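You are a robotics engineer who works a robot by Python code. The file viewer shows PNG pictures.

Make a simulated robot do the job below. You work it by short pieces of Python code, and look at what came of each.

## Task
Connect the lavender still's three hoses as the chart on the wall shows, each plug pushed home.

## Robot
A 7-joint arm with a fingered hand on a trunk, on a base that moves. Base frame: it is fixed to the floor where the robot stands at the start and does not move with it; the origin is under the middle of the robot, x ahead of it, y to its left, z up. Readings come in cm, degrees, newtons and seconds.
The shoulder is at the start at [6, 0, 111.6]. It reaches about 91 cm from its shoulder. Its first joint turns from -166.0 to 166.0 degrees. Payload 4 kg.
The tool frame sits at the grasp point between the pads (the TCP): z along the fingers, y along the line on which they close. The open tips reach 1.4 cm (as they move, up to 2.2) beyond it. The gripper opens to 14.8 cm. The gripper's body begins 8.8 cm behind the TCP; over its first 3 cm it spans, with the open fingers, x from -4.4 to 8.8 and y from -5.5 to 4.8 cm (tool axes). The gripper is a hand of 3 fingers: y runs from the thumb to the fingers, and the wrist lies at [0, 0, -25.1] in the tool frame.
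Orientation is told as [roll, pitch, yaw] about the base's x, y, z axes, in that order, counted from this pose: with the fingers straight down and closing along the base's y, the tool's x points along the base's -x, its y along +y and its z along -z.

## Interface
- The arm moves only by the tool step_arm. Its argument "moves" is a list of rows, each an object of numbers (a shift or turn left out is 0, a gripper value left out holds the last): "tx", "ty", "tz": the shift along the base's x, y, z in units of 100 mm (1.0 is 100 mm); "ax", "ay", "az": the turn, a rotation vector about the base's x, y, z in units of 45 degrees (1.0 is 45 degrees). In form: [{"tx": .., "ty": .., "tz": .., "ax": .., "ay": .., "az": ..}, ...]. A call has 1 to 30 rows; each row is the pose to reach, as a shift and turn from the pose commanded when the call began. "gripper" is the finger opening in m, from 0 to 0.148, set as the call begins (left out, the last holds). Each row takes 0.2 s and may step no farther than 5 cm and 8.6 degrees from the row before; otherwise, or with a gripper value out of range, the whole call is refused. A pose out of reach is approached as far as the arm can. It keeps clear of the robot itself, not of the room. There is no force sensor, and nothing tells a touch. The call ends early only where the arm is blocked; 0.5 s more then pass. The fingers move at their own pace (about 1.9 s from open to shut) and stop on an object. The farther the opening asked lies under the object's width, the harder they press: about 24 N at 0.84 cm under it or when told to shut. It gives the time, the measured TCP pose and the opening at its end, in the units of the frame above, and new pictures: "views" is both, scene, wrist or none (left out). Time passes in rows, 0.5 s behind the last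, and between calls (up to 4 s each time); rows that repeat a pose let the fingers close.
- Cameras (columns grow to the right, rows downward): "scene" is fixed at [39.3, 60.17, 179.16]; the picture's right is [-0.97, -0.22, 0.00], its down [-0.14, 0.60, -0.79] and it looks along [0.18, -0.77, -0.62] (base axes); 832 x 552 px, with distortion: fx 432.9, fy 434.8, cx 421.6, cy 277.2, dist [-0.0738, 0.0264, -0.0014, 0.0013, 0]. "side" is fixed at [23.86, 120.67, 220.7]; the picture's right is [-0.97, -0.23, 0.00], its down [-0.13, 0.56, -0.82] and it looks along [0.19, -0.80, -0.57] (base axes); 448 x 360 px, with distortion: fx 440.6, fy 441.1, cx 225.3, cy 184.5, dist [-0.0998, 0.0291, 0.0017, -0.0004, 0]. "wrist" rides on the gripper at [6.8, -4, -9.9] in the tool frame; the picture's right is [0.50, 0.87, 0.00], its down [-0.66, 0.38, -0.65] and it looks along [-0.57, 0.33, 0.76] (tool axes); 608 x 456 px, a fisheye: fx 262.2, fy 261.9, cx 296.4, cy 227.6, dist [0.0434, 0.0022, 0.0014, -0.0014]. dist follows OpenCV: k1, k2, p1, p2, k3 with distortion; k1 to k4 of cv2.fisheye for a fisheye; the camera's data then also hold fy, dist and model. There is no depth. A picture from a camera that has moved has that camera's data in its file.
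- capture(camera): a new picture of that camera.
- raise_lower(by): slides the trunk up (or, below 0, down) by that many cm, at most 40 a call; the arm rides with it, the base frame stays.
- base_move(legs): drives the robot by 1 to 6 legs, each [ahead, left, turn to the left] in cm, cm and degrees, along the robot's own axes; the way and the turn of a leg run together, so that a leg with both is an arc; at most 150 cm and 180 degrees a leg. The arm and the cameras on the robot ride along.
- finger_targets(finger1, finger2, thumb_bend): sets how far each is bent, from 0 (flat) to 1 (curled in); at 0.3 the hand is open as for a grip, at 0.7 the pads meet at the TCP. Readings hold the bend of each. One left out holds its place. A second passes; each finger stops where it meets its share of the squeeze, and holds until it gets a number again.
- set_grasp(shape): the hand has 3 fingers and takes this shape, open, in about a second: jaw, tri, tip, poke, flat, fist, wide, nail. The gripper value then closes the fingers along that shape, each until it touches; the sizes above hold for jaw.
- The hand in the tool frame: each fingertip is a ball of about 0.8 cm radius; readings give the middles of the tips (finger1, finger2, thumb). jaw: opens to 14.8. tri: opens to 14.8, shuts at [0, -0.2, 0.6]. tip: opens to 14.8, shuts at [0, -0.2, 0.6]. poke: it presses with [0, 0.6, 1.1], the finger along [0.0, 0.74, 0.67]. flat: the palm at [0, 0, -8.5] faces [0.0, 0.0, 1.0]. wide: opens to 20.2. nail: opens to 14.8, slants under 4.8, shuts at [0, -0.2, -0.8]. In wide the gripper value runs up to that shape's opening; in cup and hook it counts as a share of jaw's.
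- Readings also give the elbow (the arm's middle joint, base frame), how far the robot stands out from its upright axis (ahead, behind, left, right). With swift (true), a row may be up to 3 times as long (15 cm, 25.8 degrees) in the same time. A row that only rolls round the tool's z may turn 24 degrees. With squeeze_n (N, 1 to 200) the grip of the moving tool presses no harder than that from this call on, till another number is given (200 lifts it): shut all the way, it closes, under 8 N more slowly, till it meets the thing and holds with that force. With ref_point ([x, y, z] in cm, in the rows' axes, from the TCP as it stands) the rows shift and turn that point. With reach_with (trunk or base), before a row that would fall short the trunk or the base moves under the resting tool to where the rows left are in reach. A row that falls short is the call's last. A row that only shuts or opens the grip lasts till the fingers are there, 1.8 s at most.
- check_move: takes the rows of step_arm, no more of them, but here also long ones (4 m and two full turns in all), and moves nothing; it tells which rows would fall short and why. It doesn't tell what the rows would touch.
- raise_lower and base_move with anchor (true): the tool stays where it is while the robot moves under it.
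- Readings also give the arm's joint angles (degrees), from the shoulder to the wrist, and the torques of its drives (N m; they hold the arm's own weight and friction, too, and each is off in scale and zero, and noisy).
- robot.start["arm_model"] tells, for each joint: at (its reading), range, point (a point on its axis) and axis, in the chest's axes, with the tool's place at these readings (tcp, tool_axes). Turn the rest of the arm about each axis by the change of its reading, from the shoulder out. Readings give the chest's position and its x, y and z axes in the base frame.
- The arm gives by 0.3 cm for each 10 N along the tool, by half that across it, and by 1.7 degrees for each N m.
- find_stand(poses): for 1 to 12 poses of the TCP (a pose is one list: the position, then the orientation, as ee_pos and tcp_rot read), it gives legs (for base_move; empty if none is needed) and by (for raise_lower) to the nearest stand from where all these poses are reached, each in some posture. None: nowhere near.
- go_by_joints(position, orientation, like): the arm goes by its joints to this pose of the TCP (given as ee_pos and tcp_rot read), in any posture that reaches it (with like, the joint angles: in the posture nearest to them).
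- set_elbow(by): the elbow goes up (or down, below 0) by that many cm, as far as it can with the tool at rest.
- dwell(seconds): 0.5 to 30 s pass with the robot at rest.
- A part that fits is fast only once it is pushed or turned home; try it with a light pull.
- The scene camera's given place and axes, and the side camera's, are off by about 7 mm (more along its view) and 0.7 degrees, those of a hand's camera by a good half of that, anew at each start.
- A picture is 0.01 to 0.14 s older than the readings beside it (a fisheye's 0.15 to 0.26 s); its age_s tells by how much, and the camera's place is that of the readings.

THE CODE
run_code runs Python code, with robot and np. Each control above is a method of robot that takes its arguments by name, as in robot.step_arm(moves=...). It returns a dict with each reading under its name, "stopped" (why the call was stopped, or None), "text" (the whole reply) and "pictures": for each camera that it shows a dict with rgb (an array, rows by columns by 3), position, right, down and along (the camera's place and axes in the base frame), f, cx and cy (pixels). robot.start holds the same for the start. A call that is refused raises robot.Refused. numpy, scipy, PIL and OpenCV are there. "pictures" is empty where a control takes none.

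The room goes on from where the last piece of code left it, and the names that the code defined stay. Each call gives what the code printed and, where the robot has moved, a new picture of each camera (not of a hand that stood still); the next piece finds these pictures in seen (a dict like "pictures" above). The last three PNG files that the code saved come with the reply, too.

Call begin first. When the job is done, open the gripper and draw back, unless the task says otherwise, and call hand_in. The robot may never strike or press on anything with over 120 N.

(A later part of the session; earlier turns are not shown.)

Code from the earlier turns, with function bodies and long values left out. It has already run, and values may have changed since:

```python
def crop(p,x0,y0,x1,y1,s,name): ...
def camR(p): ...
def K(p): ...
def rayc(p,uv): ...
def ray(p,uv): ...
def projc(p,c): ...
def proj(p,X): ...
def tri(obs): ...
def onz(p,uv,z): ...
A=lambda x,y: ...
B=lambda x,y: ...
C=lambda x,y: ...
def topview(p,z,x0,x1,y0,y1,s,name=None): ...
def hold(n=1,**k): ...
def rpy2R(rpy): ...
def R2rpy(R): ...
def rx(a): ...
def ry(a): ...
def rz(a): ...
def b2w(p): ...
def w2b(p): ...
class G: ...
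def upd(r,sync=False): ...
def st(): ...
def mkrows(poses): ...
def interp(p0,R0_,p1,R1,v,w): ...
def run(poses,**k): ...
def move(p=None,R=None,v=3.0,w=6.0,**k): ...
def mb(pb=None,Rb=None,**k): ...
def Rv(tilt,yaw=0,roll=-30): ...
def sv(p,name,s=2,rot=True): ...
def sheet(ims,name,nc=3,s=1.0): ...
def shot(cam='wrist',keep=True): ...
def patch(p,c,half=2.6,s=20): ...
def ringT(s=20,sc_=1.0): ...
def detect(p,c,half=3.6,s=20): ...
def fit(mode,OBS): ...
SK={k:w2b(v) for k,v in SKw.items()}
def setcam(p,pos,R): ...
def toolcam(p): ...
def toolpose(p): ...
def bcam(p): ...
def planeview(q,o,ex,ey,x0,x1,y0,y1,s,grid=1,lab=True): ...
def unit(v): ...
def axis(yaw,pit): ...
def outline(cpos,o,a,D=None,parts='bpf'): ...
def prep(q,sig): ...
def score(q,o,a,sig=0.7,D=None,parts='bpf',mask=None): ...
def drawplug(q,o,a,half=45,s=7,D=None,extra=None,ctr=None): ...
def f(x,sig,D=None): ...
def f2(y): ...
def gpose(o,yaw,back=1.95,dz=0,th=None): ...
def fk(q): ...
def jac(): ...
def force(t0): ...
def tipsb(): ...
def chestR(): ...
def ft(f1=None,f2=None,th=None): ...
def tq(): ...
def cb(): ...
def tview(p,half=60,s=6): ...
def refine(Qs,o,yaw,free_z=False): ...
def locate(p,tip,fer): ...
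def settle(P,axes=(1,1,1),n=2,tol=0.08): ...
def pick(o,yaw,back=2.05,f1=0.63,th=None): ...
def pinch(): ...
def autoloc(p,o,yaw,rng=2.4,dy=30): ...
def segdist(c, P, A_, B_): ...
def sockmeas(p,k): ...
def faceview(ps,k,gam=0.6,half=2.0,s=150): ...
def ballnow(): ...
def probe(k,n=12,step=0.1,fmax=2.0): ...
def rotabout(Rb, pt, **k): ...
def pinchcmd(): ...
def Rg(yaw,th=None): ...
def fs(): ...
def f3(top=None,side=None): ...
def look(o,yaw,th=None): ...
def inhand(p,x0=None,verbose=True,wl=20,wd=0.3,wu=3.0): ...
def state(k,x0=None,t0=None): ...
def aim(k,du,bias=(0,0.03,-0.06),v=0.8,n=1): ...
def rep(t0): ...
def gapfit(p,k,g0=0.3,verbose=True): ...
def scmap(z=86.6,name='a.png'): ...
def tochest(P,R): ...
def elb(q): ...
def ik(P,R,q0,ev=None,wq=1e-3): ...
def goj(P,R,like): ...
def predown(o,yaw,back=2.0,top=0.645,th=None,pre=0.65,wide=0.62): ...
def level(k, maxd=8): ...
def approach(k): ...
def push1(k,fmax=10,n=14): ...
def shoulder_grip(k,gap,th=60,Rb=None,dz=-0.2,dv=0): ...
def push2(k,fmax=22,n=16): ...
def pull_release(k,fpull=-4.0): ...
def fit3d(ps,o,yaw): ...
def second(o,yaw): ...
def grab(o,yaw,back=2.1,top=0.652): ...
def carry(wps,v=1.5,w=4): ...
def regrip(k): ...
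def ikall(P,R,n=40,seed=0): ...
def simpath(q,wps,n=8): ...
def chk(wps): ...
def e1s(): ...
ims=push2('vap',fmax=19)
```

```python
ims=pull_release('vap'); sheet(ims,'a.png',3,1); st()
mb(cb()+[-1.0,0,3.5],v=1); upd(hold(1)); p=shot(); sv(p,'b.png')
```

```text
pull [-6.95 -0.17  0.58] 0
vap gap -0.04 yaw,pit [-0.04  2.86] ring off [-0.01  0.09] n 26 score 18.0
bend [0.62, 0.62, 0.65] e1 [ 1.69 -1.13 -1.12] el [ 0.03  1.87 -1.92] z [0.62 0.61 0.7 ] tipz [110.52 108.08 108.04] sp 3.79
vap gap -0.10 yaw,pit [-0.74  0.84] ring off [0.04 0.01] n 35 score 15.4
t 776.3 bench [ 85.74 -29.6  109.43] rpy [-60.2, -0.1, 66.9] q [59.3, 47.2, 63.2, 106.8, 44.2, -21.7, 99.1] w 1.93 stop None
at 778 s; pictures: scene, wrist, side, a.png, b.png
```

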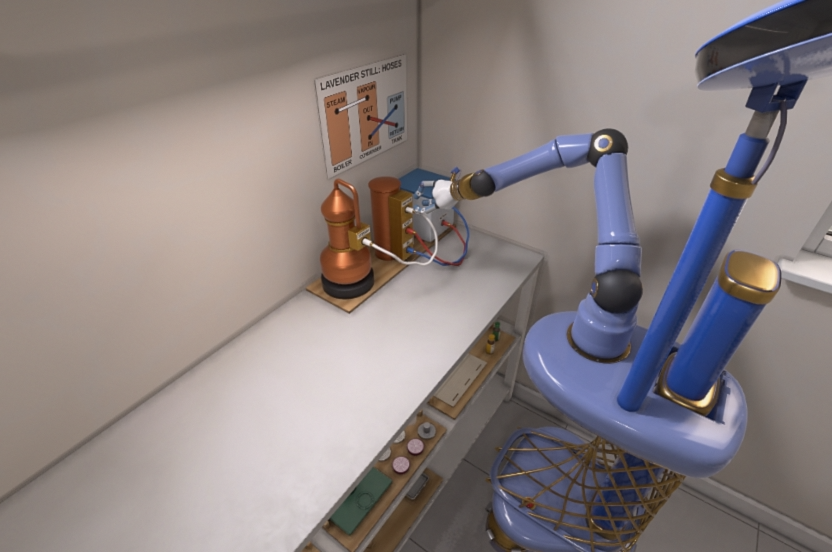

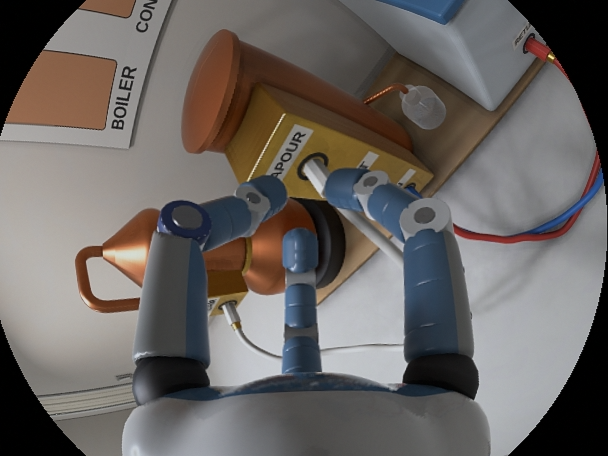

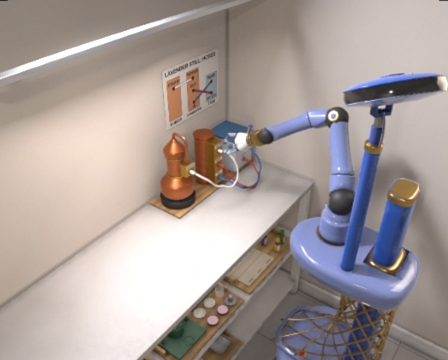

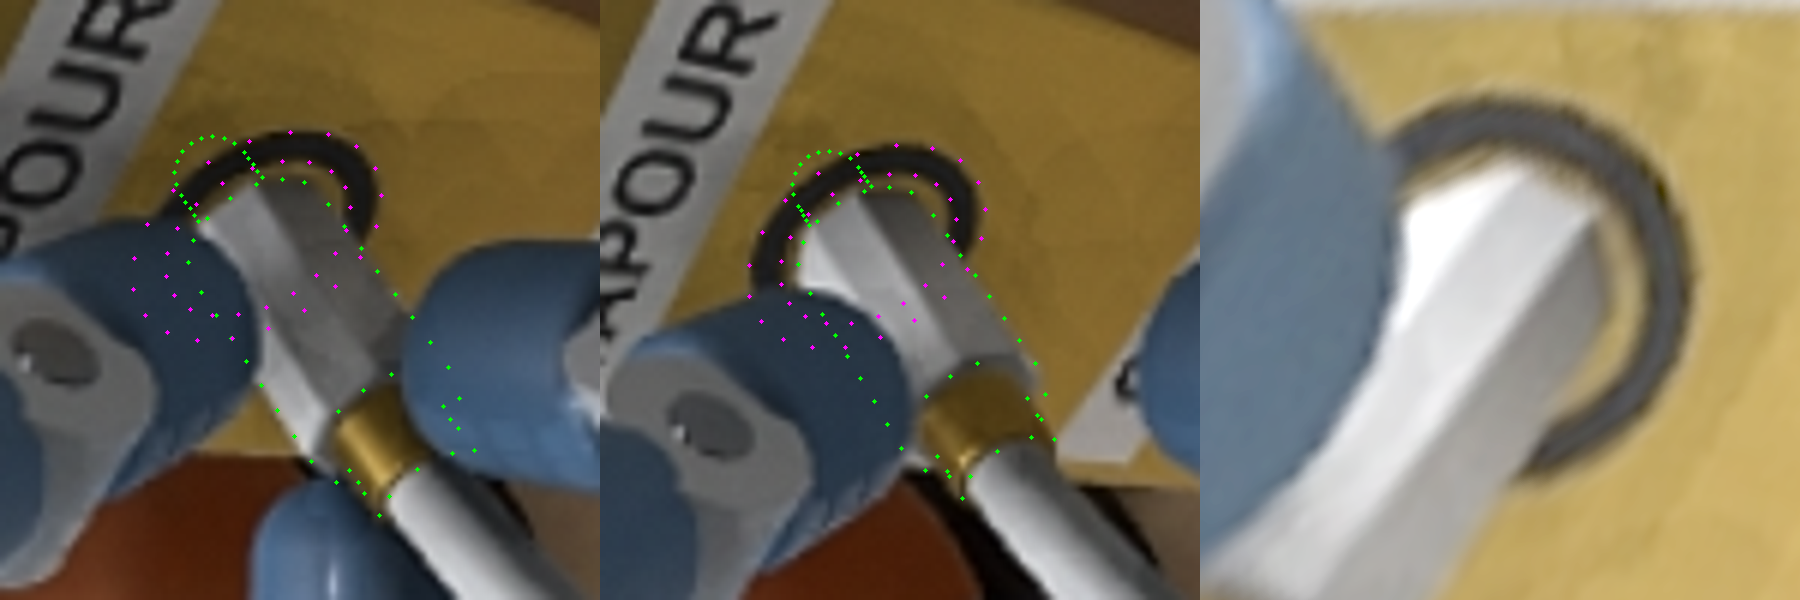

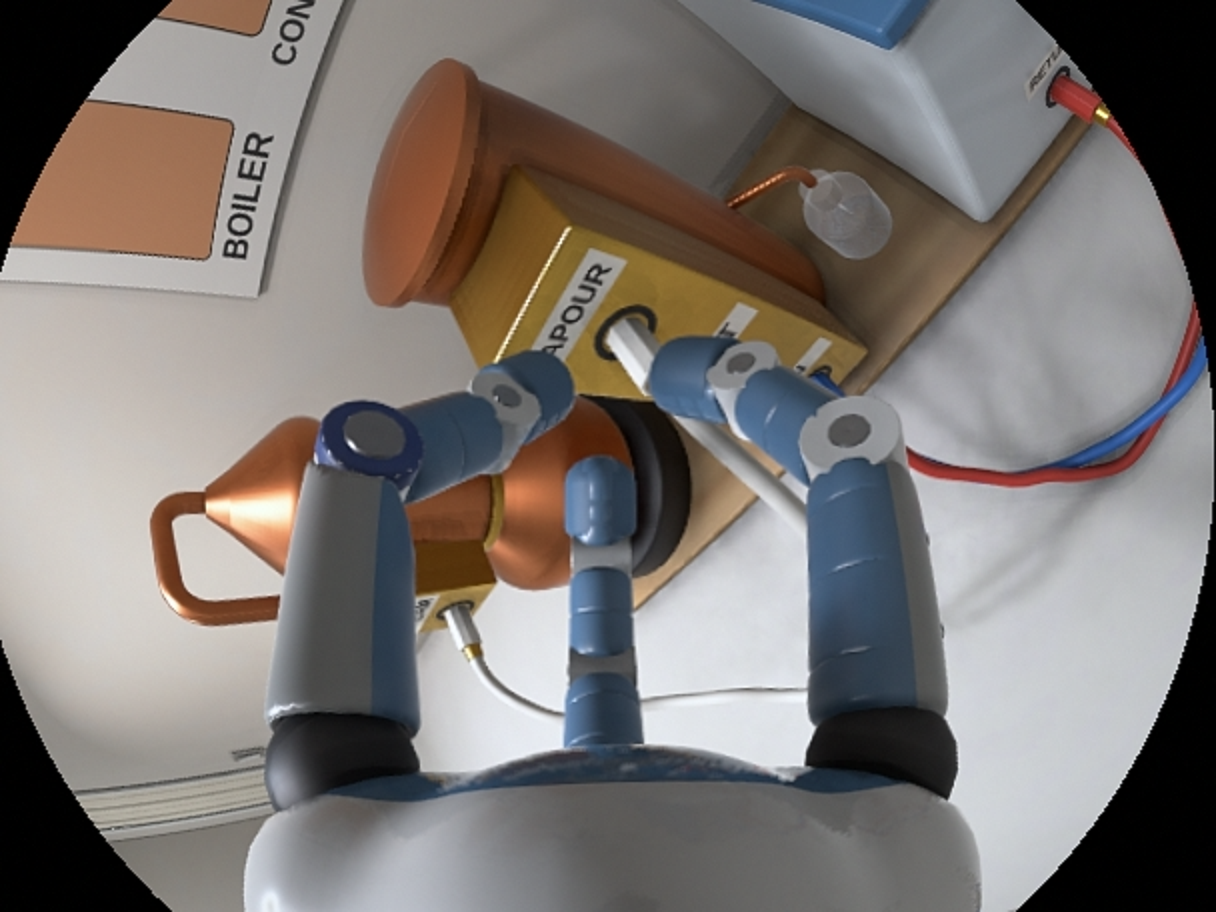

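```python
ims=[]
mb([81,-29.5,116],Rg(0),v=1.5); mb([81,-6,115],v=2); mb([84,-5.5,112.5],v=1); upd(hold(2)); p=shot(); ims.append(gapfit(p,'steam')); PV=[p]
mb([81,-6,116],v=1.5); mb([81,-27,116],v=2); mb([84,-27,113.5],v=1); upd(hold(2)); p=shot(); ims.append(gapfit(p,'vap')); PV.append(p)
mb([81,-29,116],v=1.5); mb([81,-40,115],v=2); mb([83,-40.5,106],v=1.2); upd(hold(2)); p=shot(); PV.append(p); st()
for k in ('out','in'): ims.append(gapfit(p,k))
sheet(ims,'a.png',4,0.75); sv(p,'b.png')
```

```text
steam gap -0.10 yaw,pit [-0.94  3.55] ring off [ 0.01 -0.13] n 41 score 22.5
vap gap -0.21 yaw,pit [-2.69  1.57] ring off [-0.07  0.09] n 41 score 19.7
t 794.3 bench [ 82.92 -40.46 106.12] rpy [-60.1, 0.0, 67.3] q [72.8, 55.4, 64.4, 104.4, 39.2, -12.7, 89.9] w 1.93 stop None
out gap -0.03 yaw,pit [-1.52  1.27] ring off [ 0.05 -0.03] n 40 score 15.8
in gap -0.07 yaw,pit [0.03 2.6 ] ring off [0.07 0.08] n 11 score 19.5
at 794 s; pictures: scene, wrist, side, a.png, b.png
```

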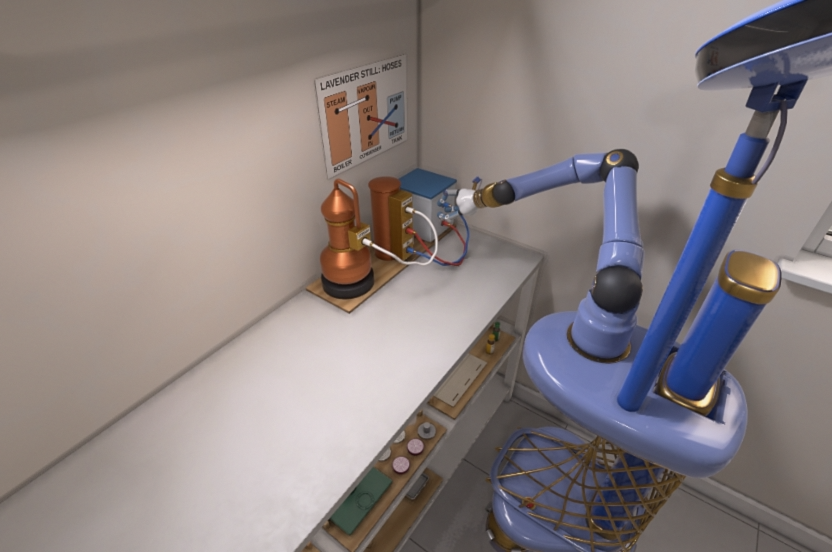

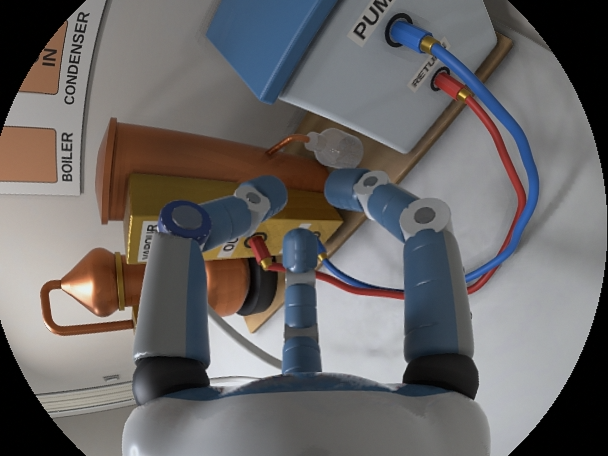

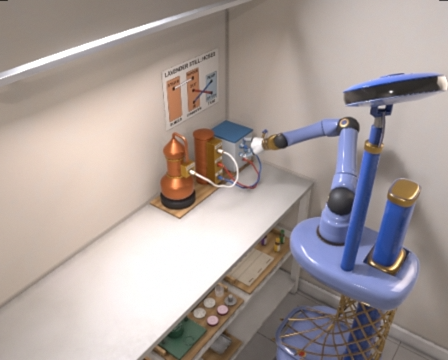

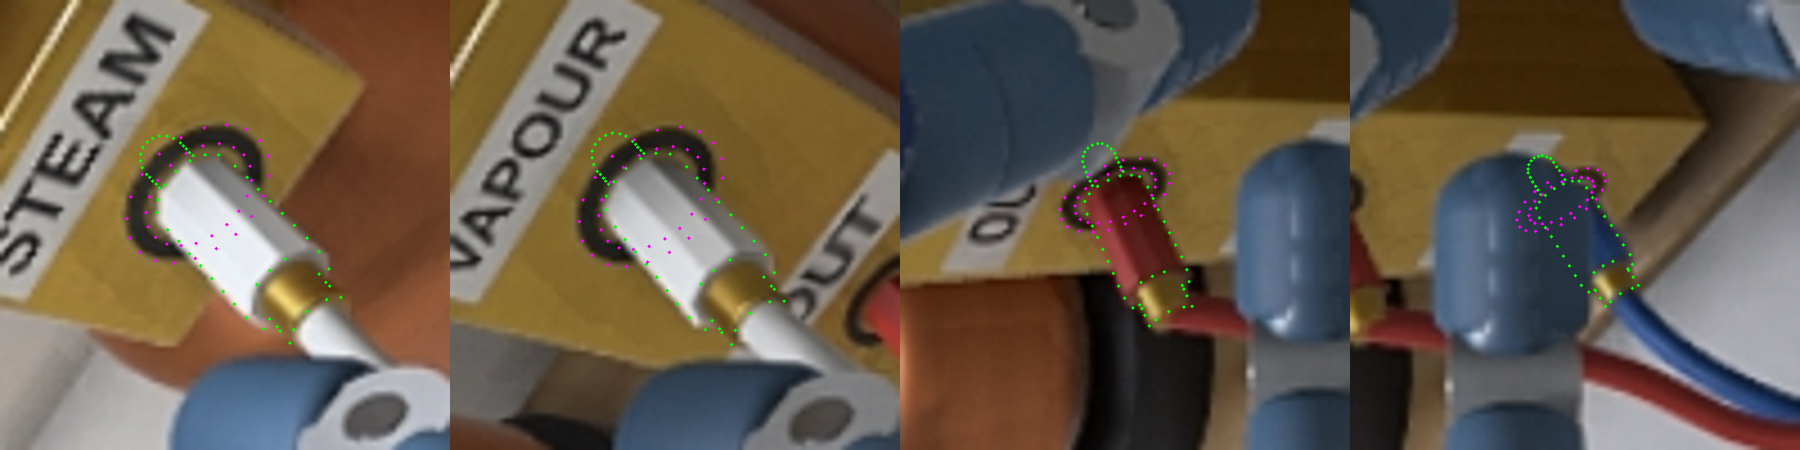

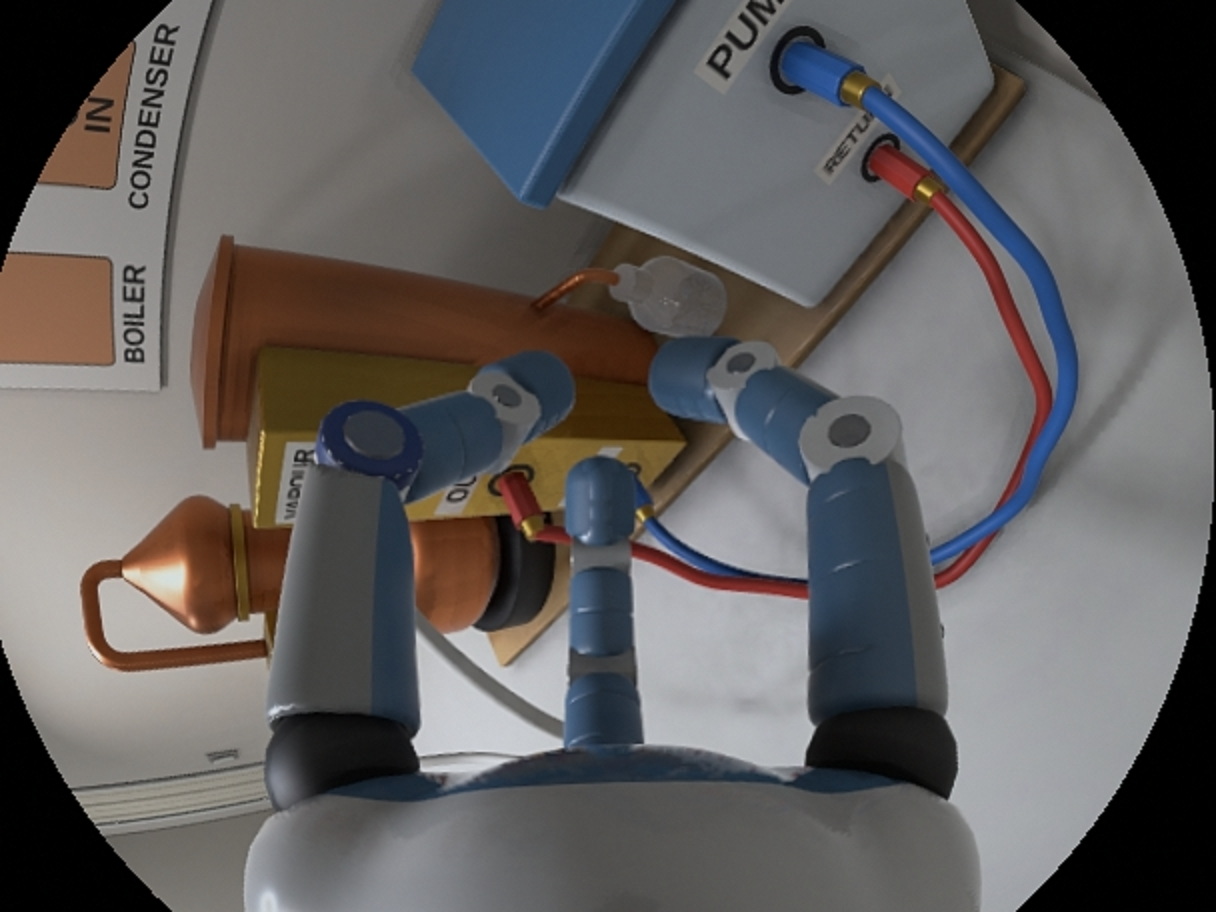

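```python
ims=[gapfit(p,k) for k in ('pump','ret')]
mb([84.5,-41,103],v=1); upd(hold(2)); p=shot(); st(); sv(p,'b.png')
ims+=[gapfit(p,k) for k in ('pump','ret','in','out')]
sheet(ims,'a.png',3,1)
```

```text
pump gap -0.12 yaw,pit [0.01 1.72] ring off [0.05 0.  ] n 41 score 16.3
ret gap -0.05 yaw,pit [-0.3  -0.19] ring off [0.01 0.04] n 41 score 15.2
t 796.0 bench [ 84.4  -40.9  103.25] rpy [-60.1, 0.1, 67.2] q [70.5, 61.1, 63.3, 101.1, 36.4, -14.1, 88.6] w 1.93 stop None
pump gap -0.05 yaw,pit [-0.51  1.04] ring off [0.02 0.11] n 40 score 16.0
ret gap -0.19 yaw,pit [-0.25  3.18] ring off [-0.02  0.13] n 41 score 15.0
numpy/_core/fromnumeric.py:3860: RuntimeWarning: Mean of empty slice.
  return _methods._mean(a, axis=axis, dtype=dtype,
numpy/_core/_methods.py:144: RuntimeWarning: invalid value encountered in scalar divide
  ret = ret.dtype.type(ret / rcount)
code52:22: RuntimeWarning: invalid value encountered in scalar divide
  o,a=un(x); return -score(q,o,a,sig,parts='bf',mask=lambda P,T_:mm)/mm.mean()+2*(x[1]**2+x[2]**2)
in gap 0.00 yaw,pit [0. 0.] ring off [-0.4 -0.4] n 0 score nan
out gap 0.04 yaw,pit [-0.95  0.62] ring off [0.03 0.06] n 40 score 14.8
at 796 s; pictures: scene, wrist, side, b.png, a.png
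```

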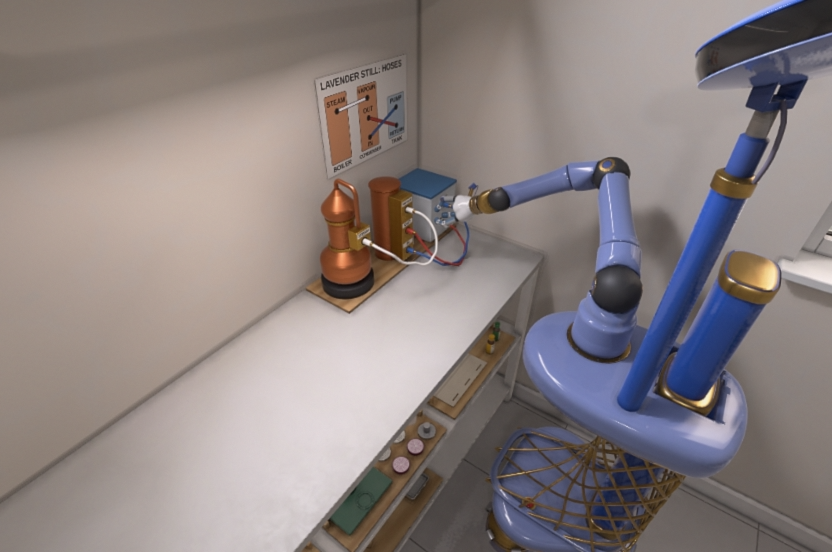

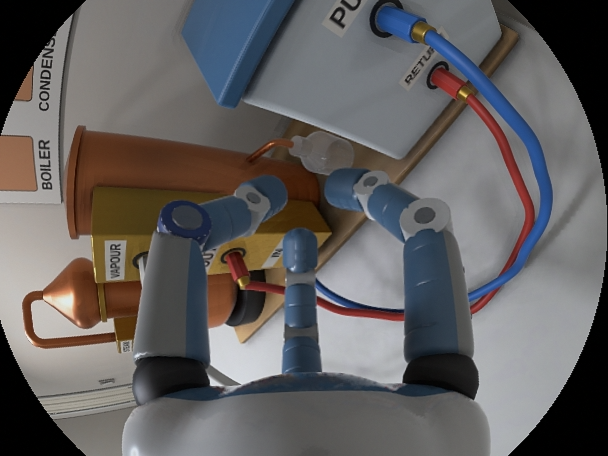

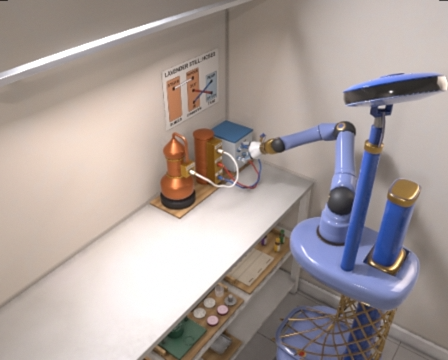

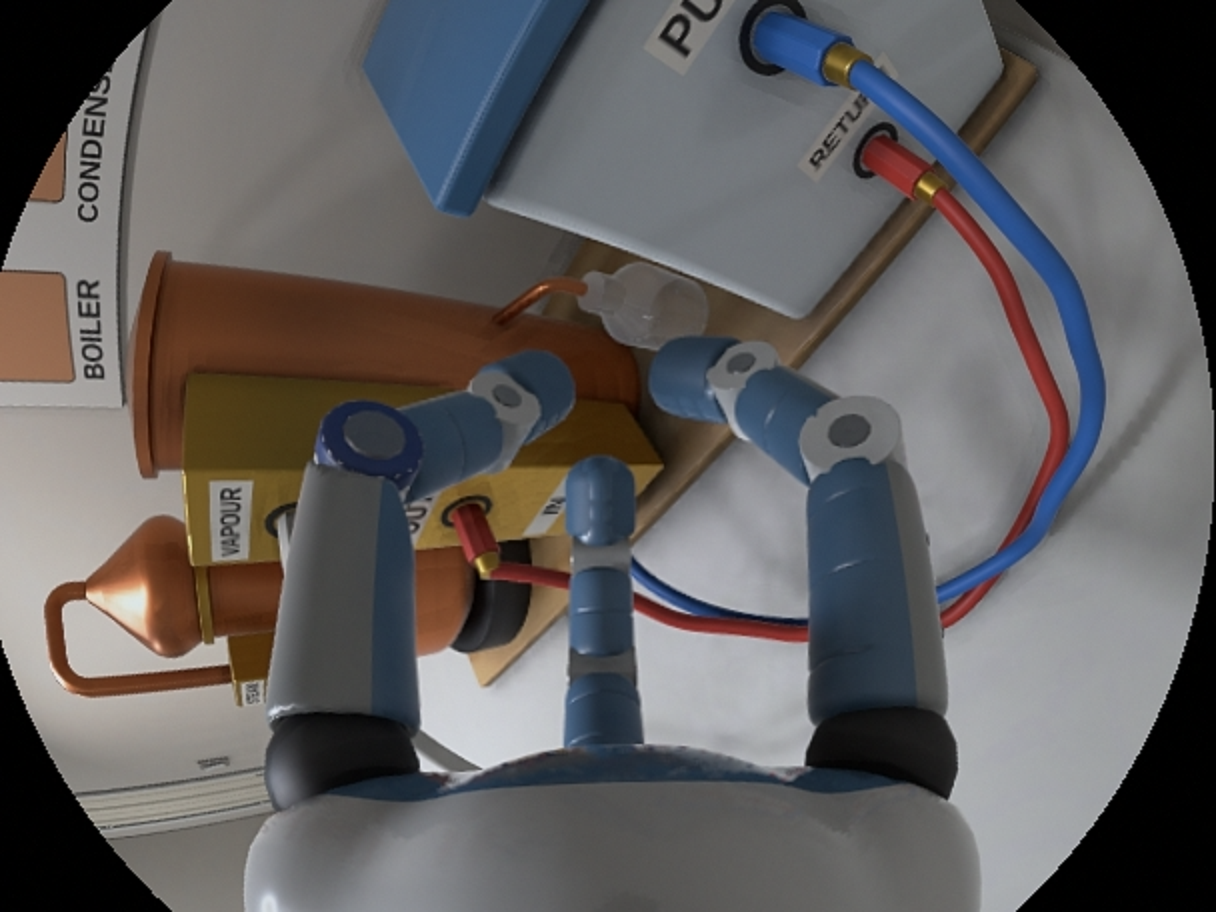

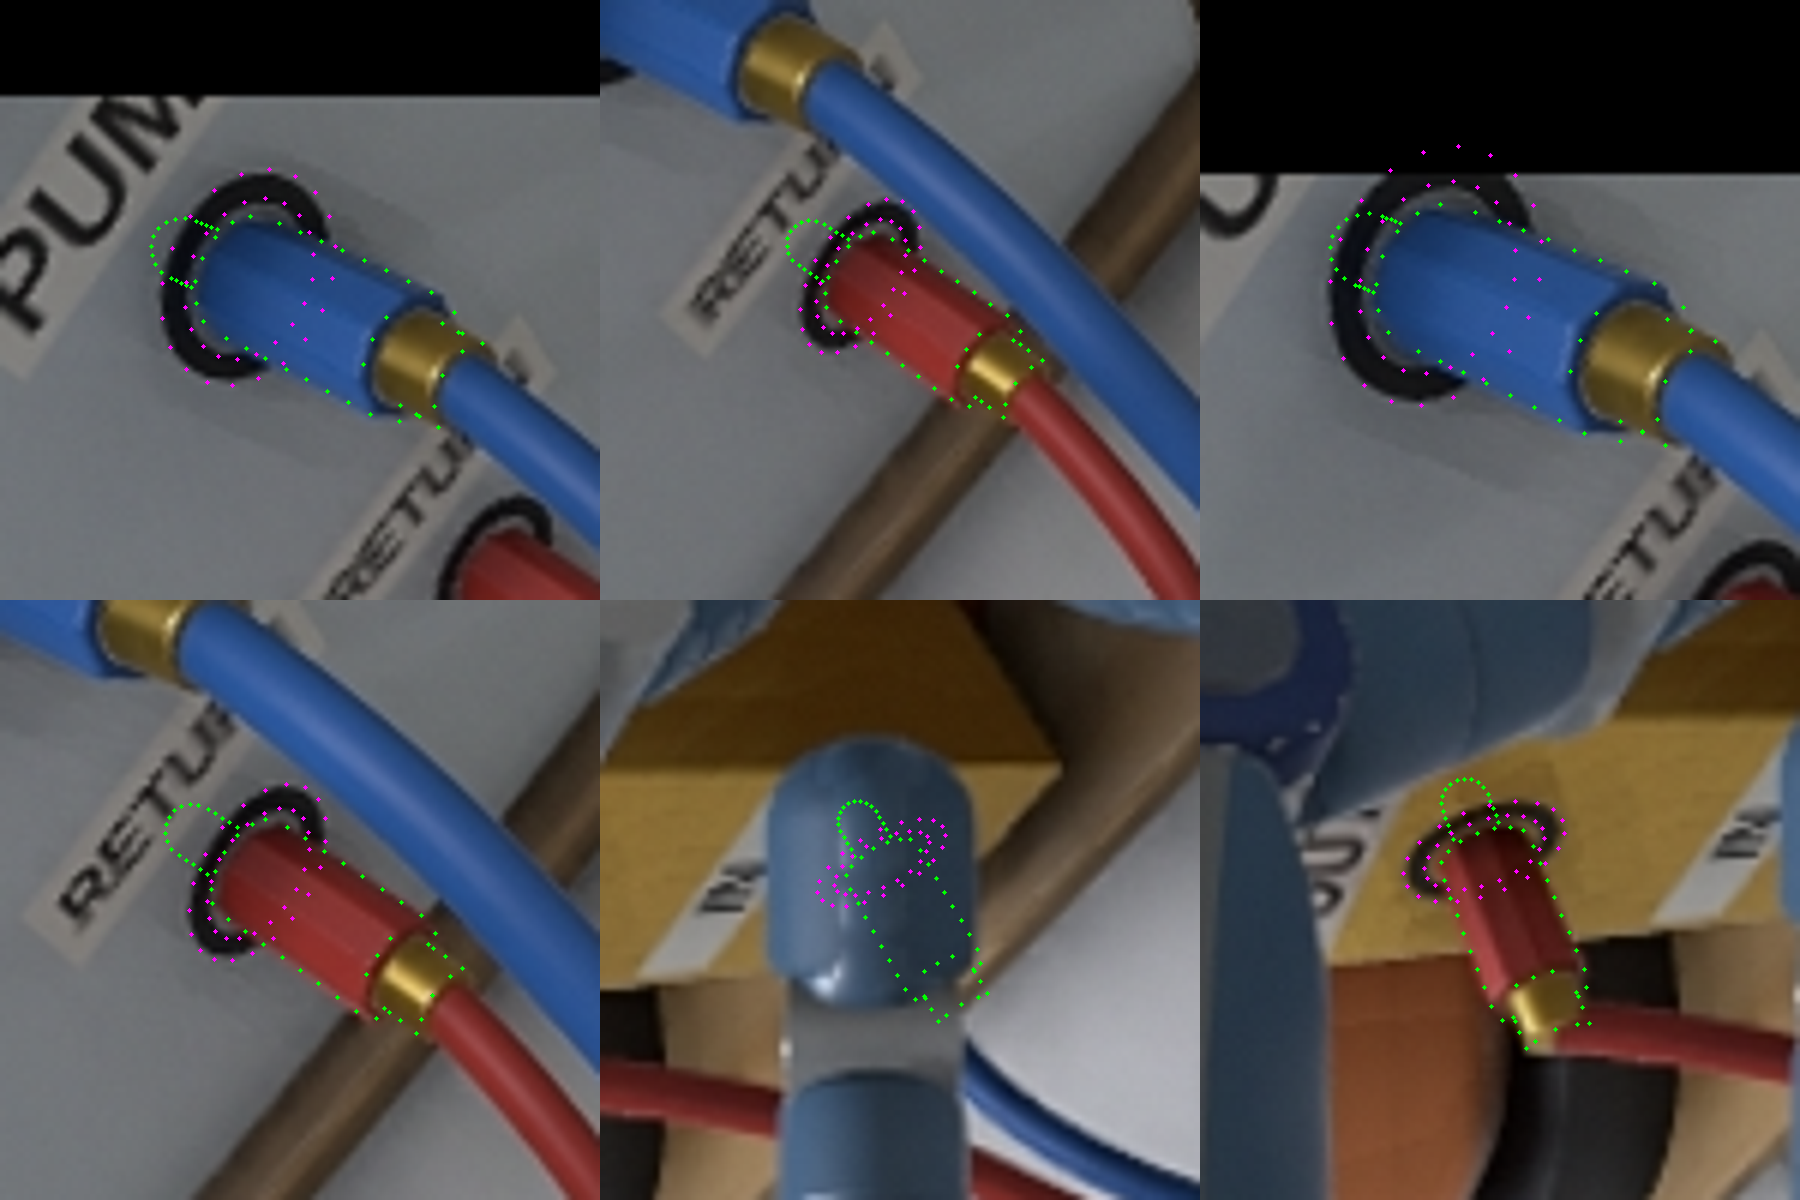

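```python
mb([84,-41,111],v=1.2); upd(hold(2)); p=shot(); ims=[gapfit(p,'in')]
mb([76,-38,118],v=2); mb([70,-28,122],Rg(0,70),v=2); st()
r=robot.set_grasp(shape='jaw'); upd(r); mb(cb(),gripper=0.148); upd(hold(8)); st(); p=shot()
from PIL import Image
Image.fromarray(p['rgb']).rotate(-90,expand=True).resize((912,1216),Image.LANCZOS).save('b.png')
s=robot.capture(camera='scene')['pictures']['scene']['rgb']; s0=robot.start['pictures']['scene']['rgb']
Image.fromarray(s[40:330,290:520]).resize((920,1160),Image.LANCZOS).save('c.png')
sheet(ims,'a.png',1,1)
```

```text
in gap -0.14 yaw,pit [-0.73  2.12] ring off [0.   0.06] n 40 score 21.6
t 801.9 bench [ 69.77 -27.98 122.1 ] rpy [-69.8, 0.1, 67.0] q [106.6, 41.2, 109.2, 136.0, 46.8, -26.0, 101.0] w 1.93 stop None
t 805.6 bench [ 69.78 -28.01 122.09] rpy [-69.7, 0.1, 67.0] q [106.6, 41.3, 109.1, 135.9, 46.8, -25.9, 100.9] w 14.8 stop None
at 806 s; pictures: scene, wrist, side, b.png, c.png, a.png
```

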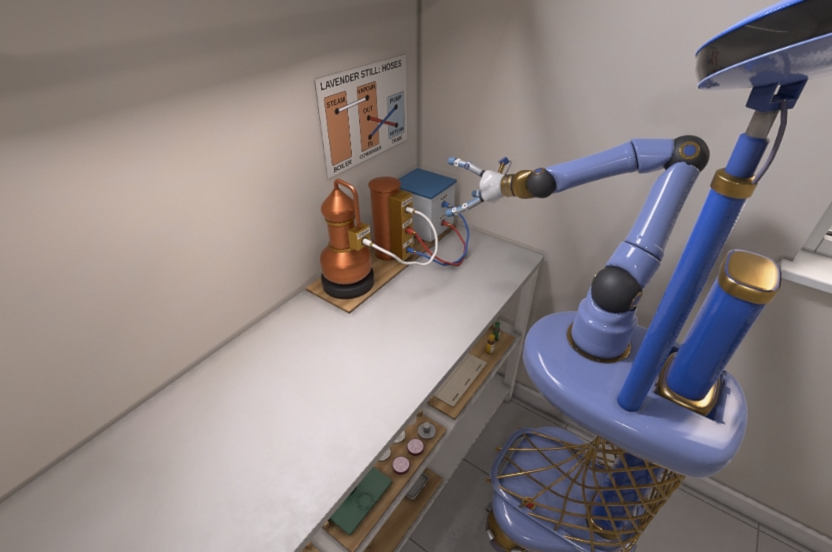

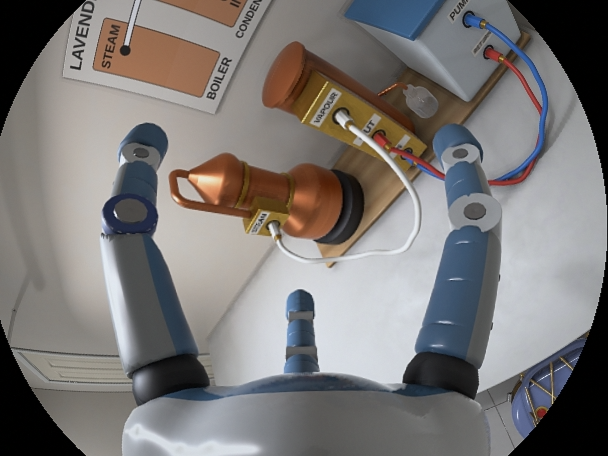

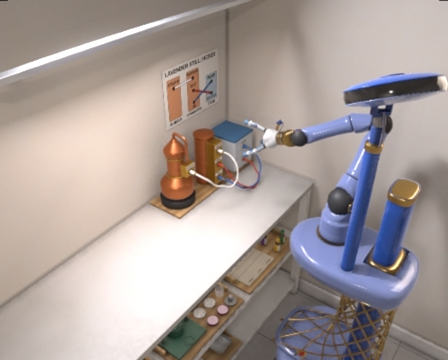

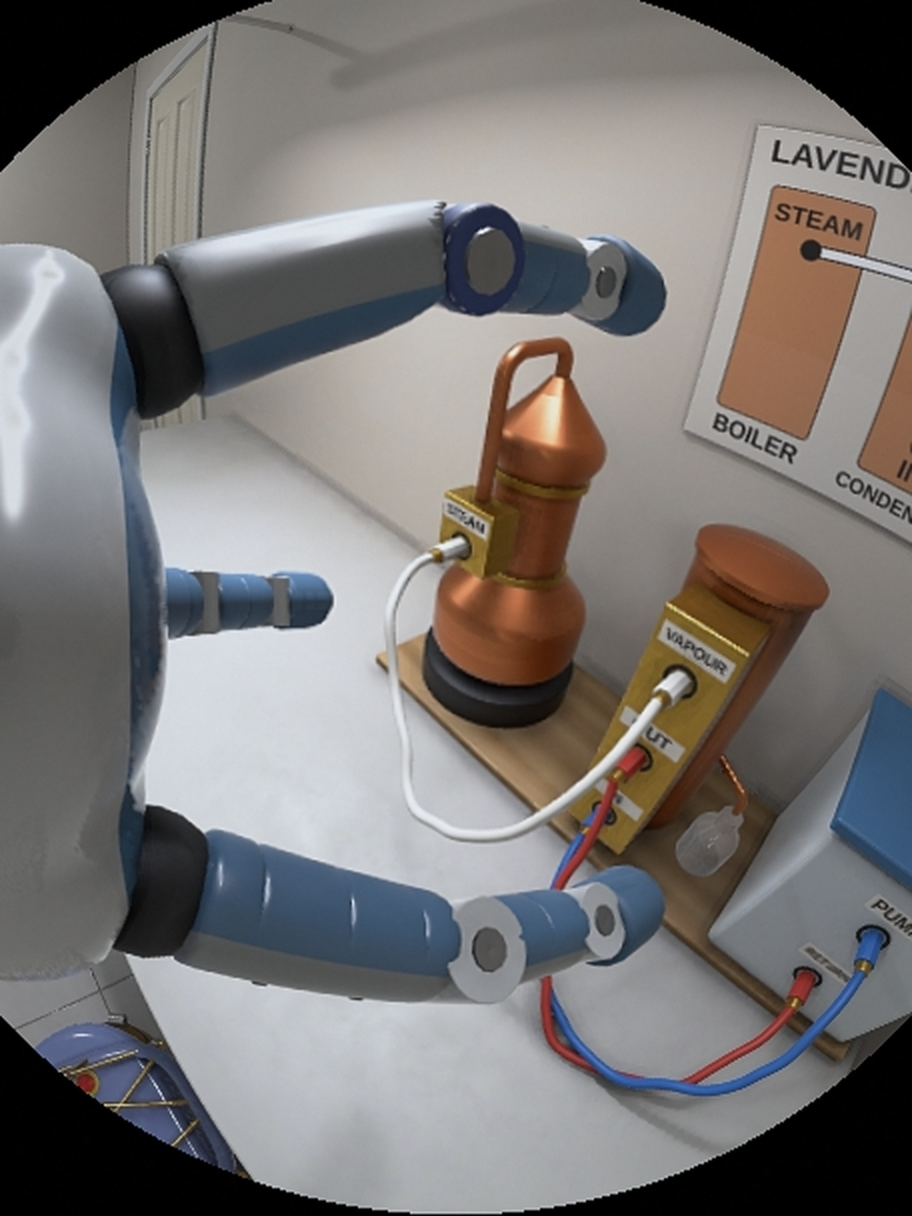

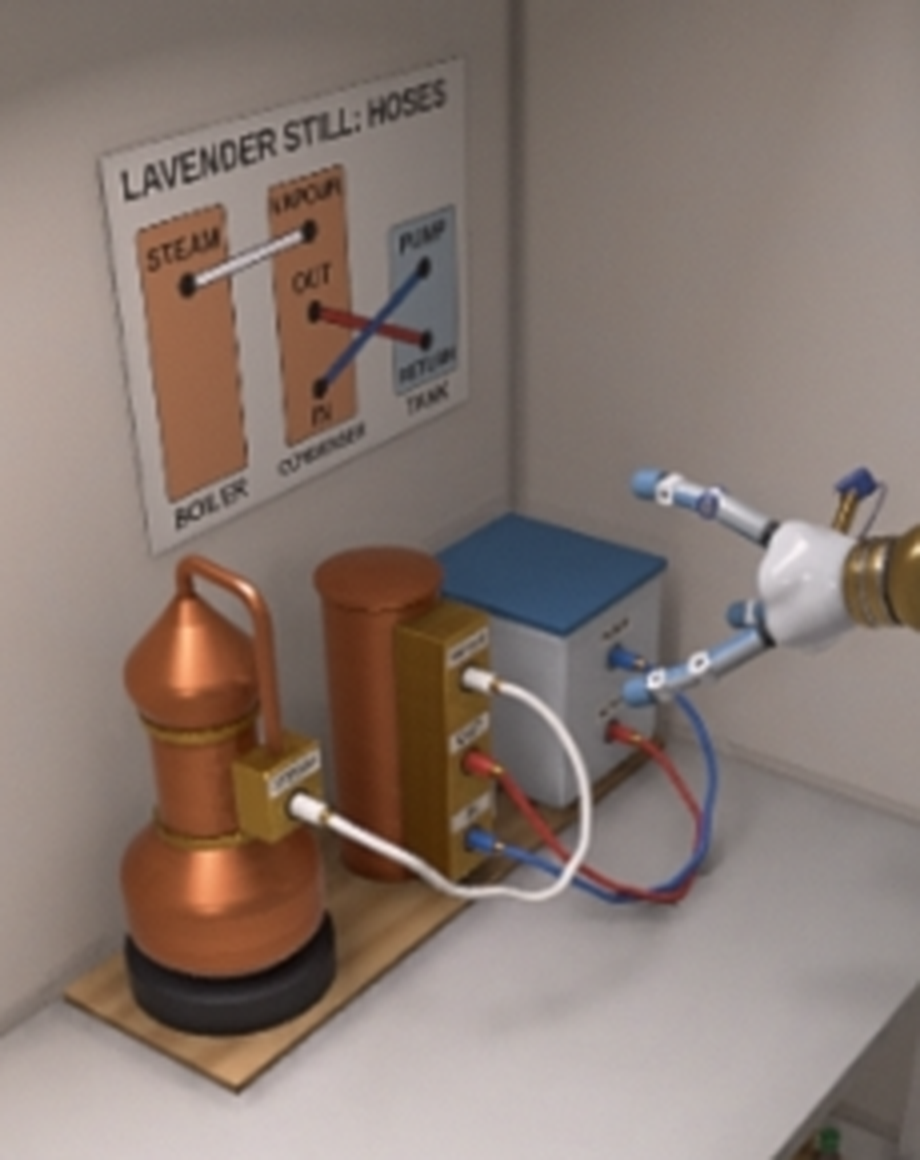

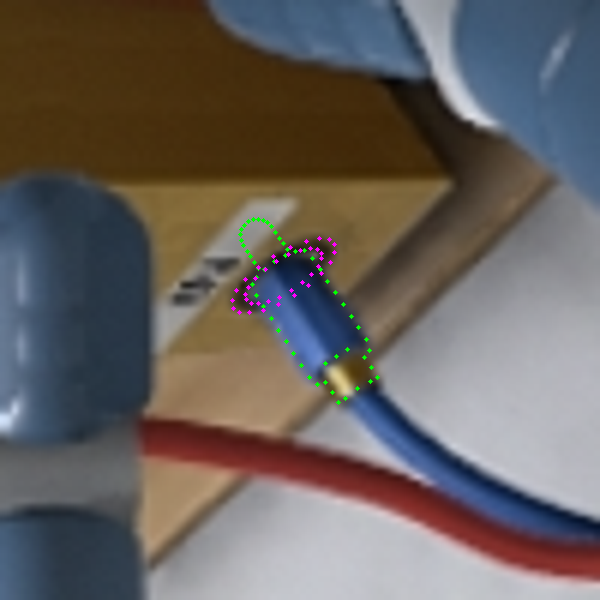

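Request:
hand_in()

```text
Handed in.
```

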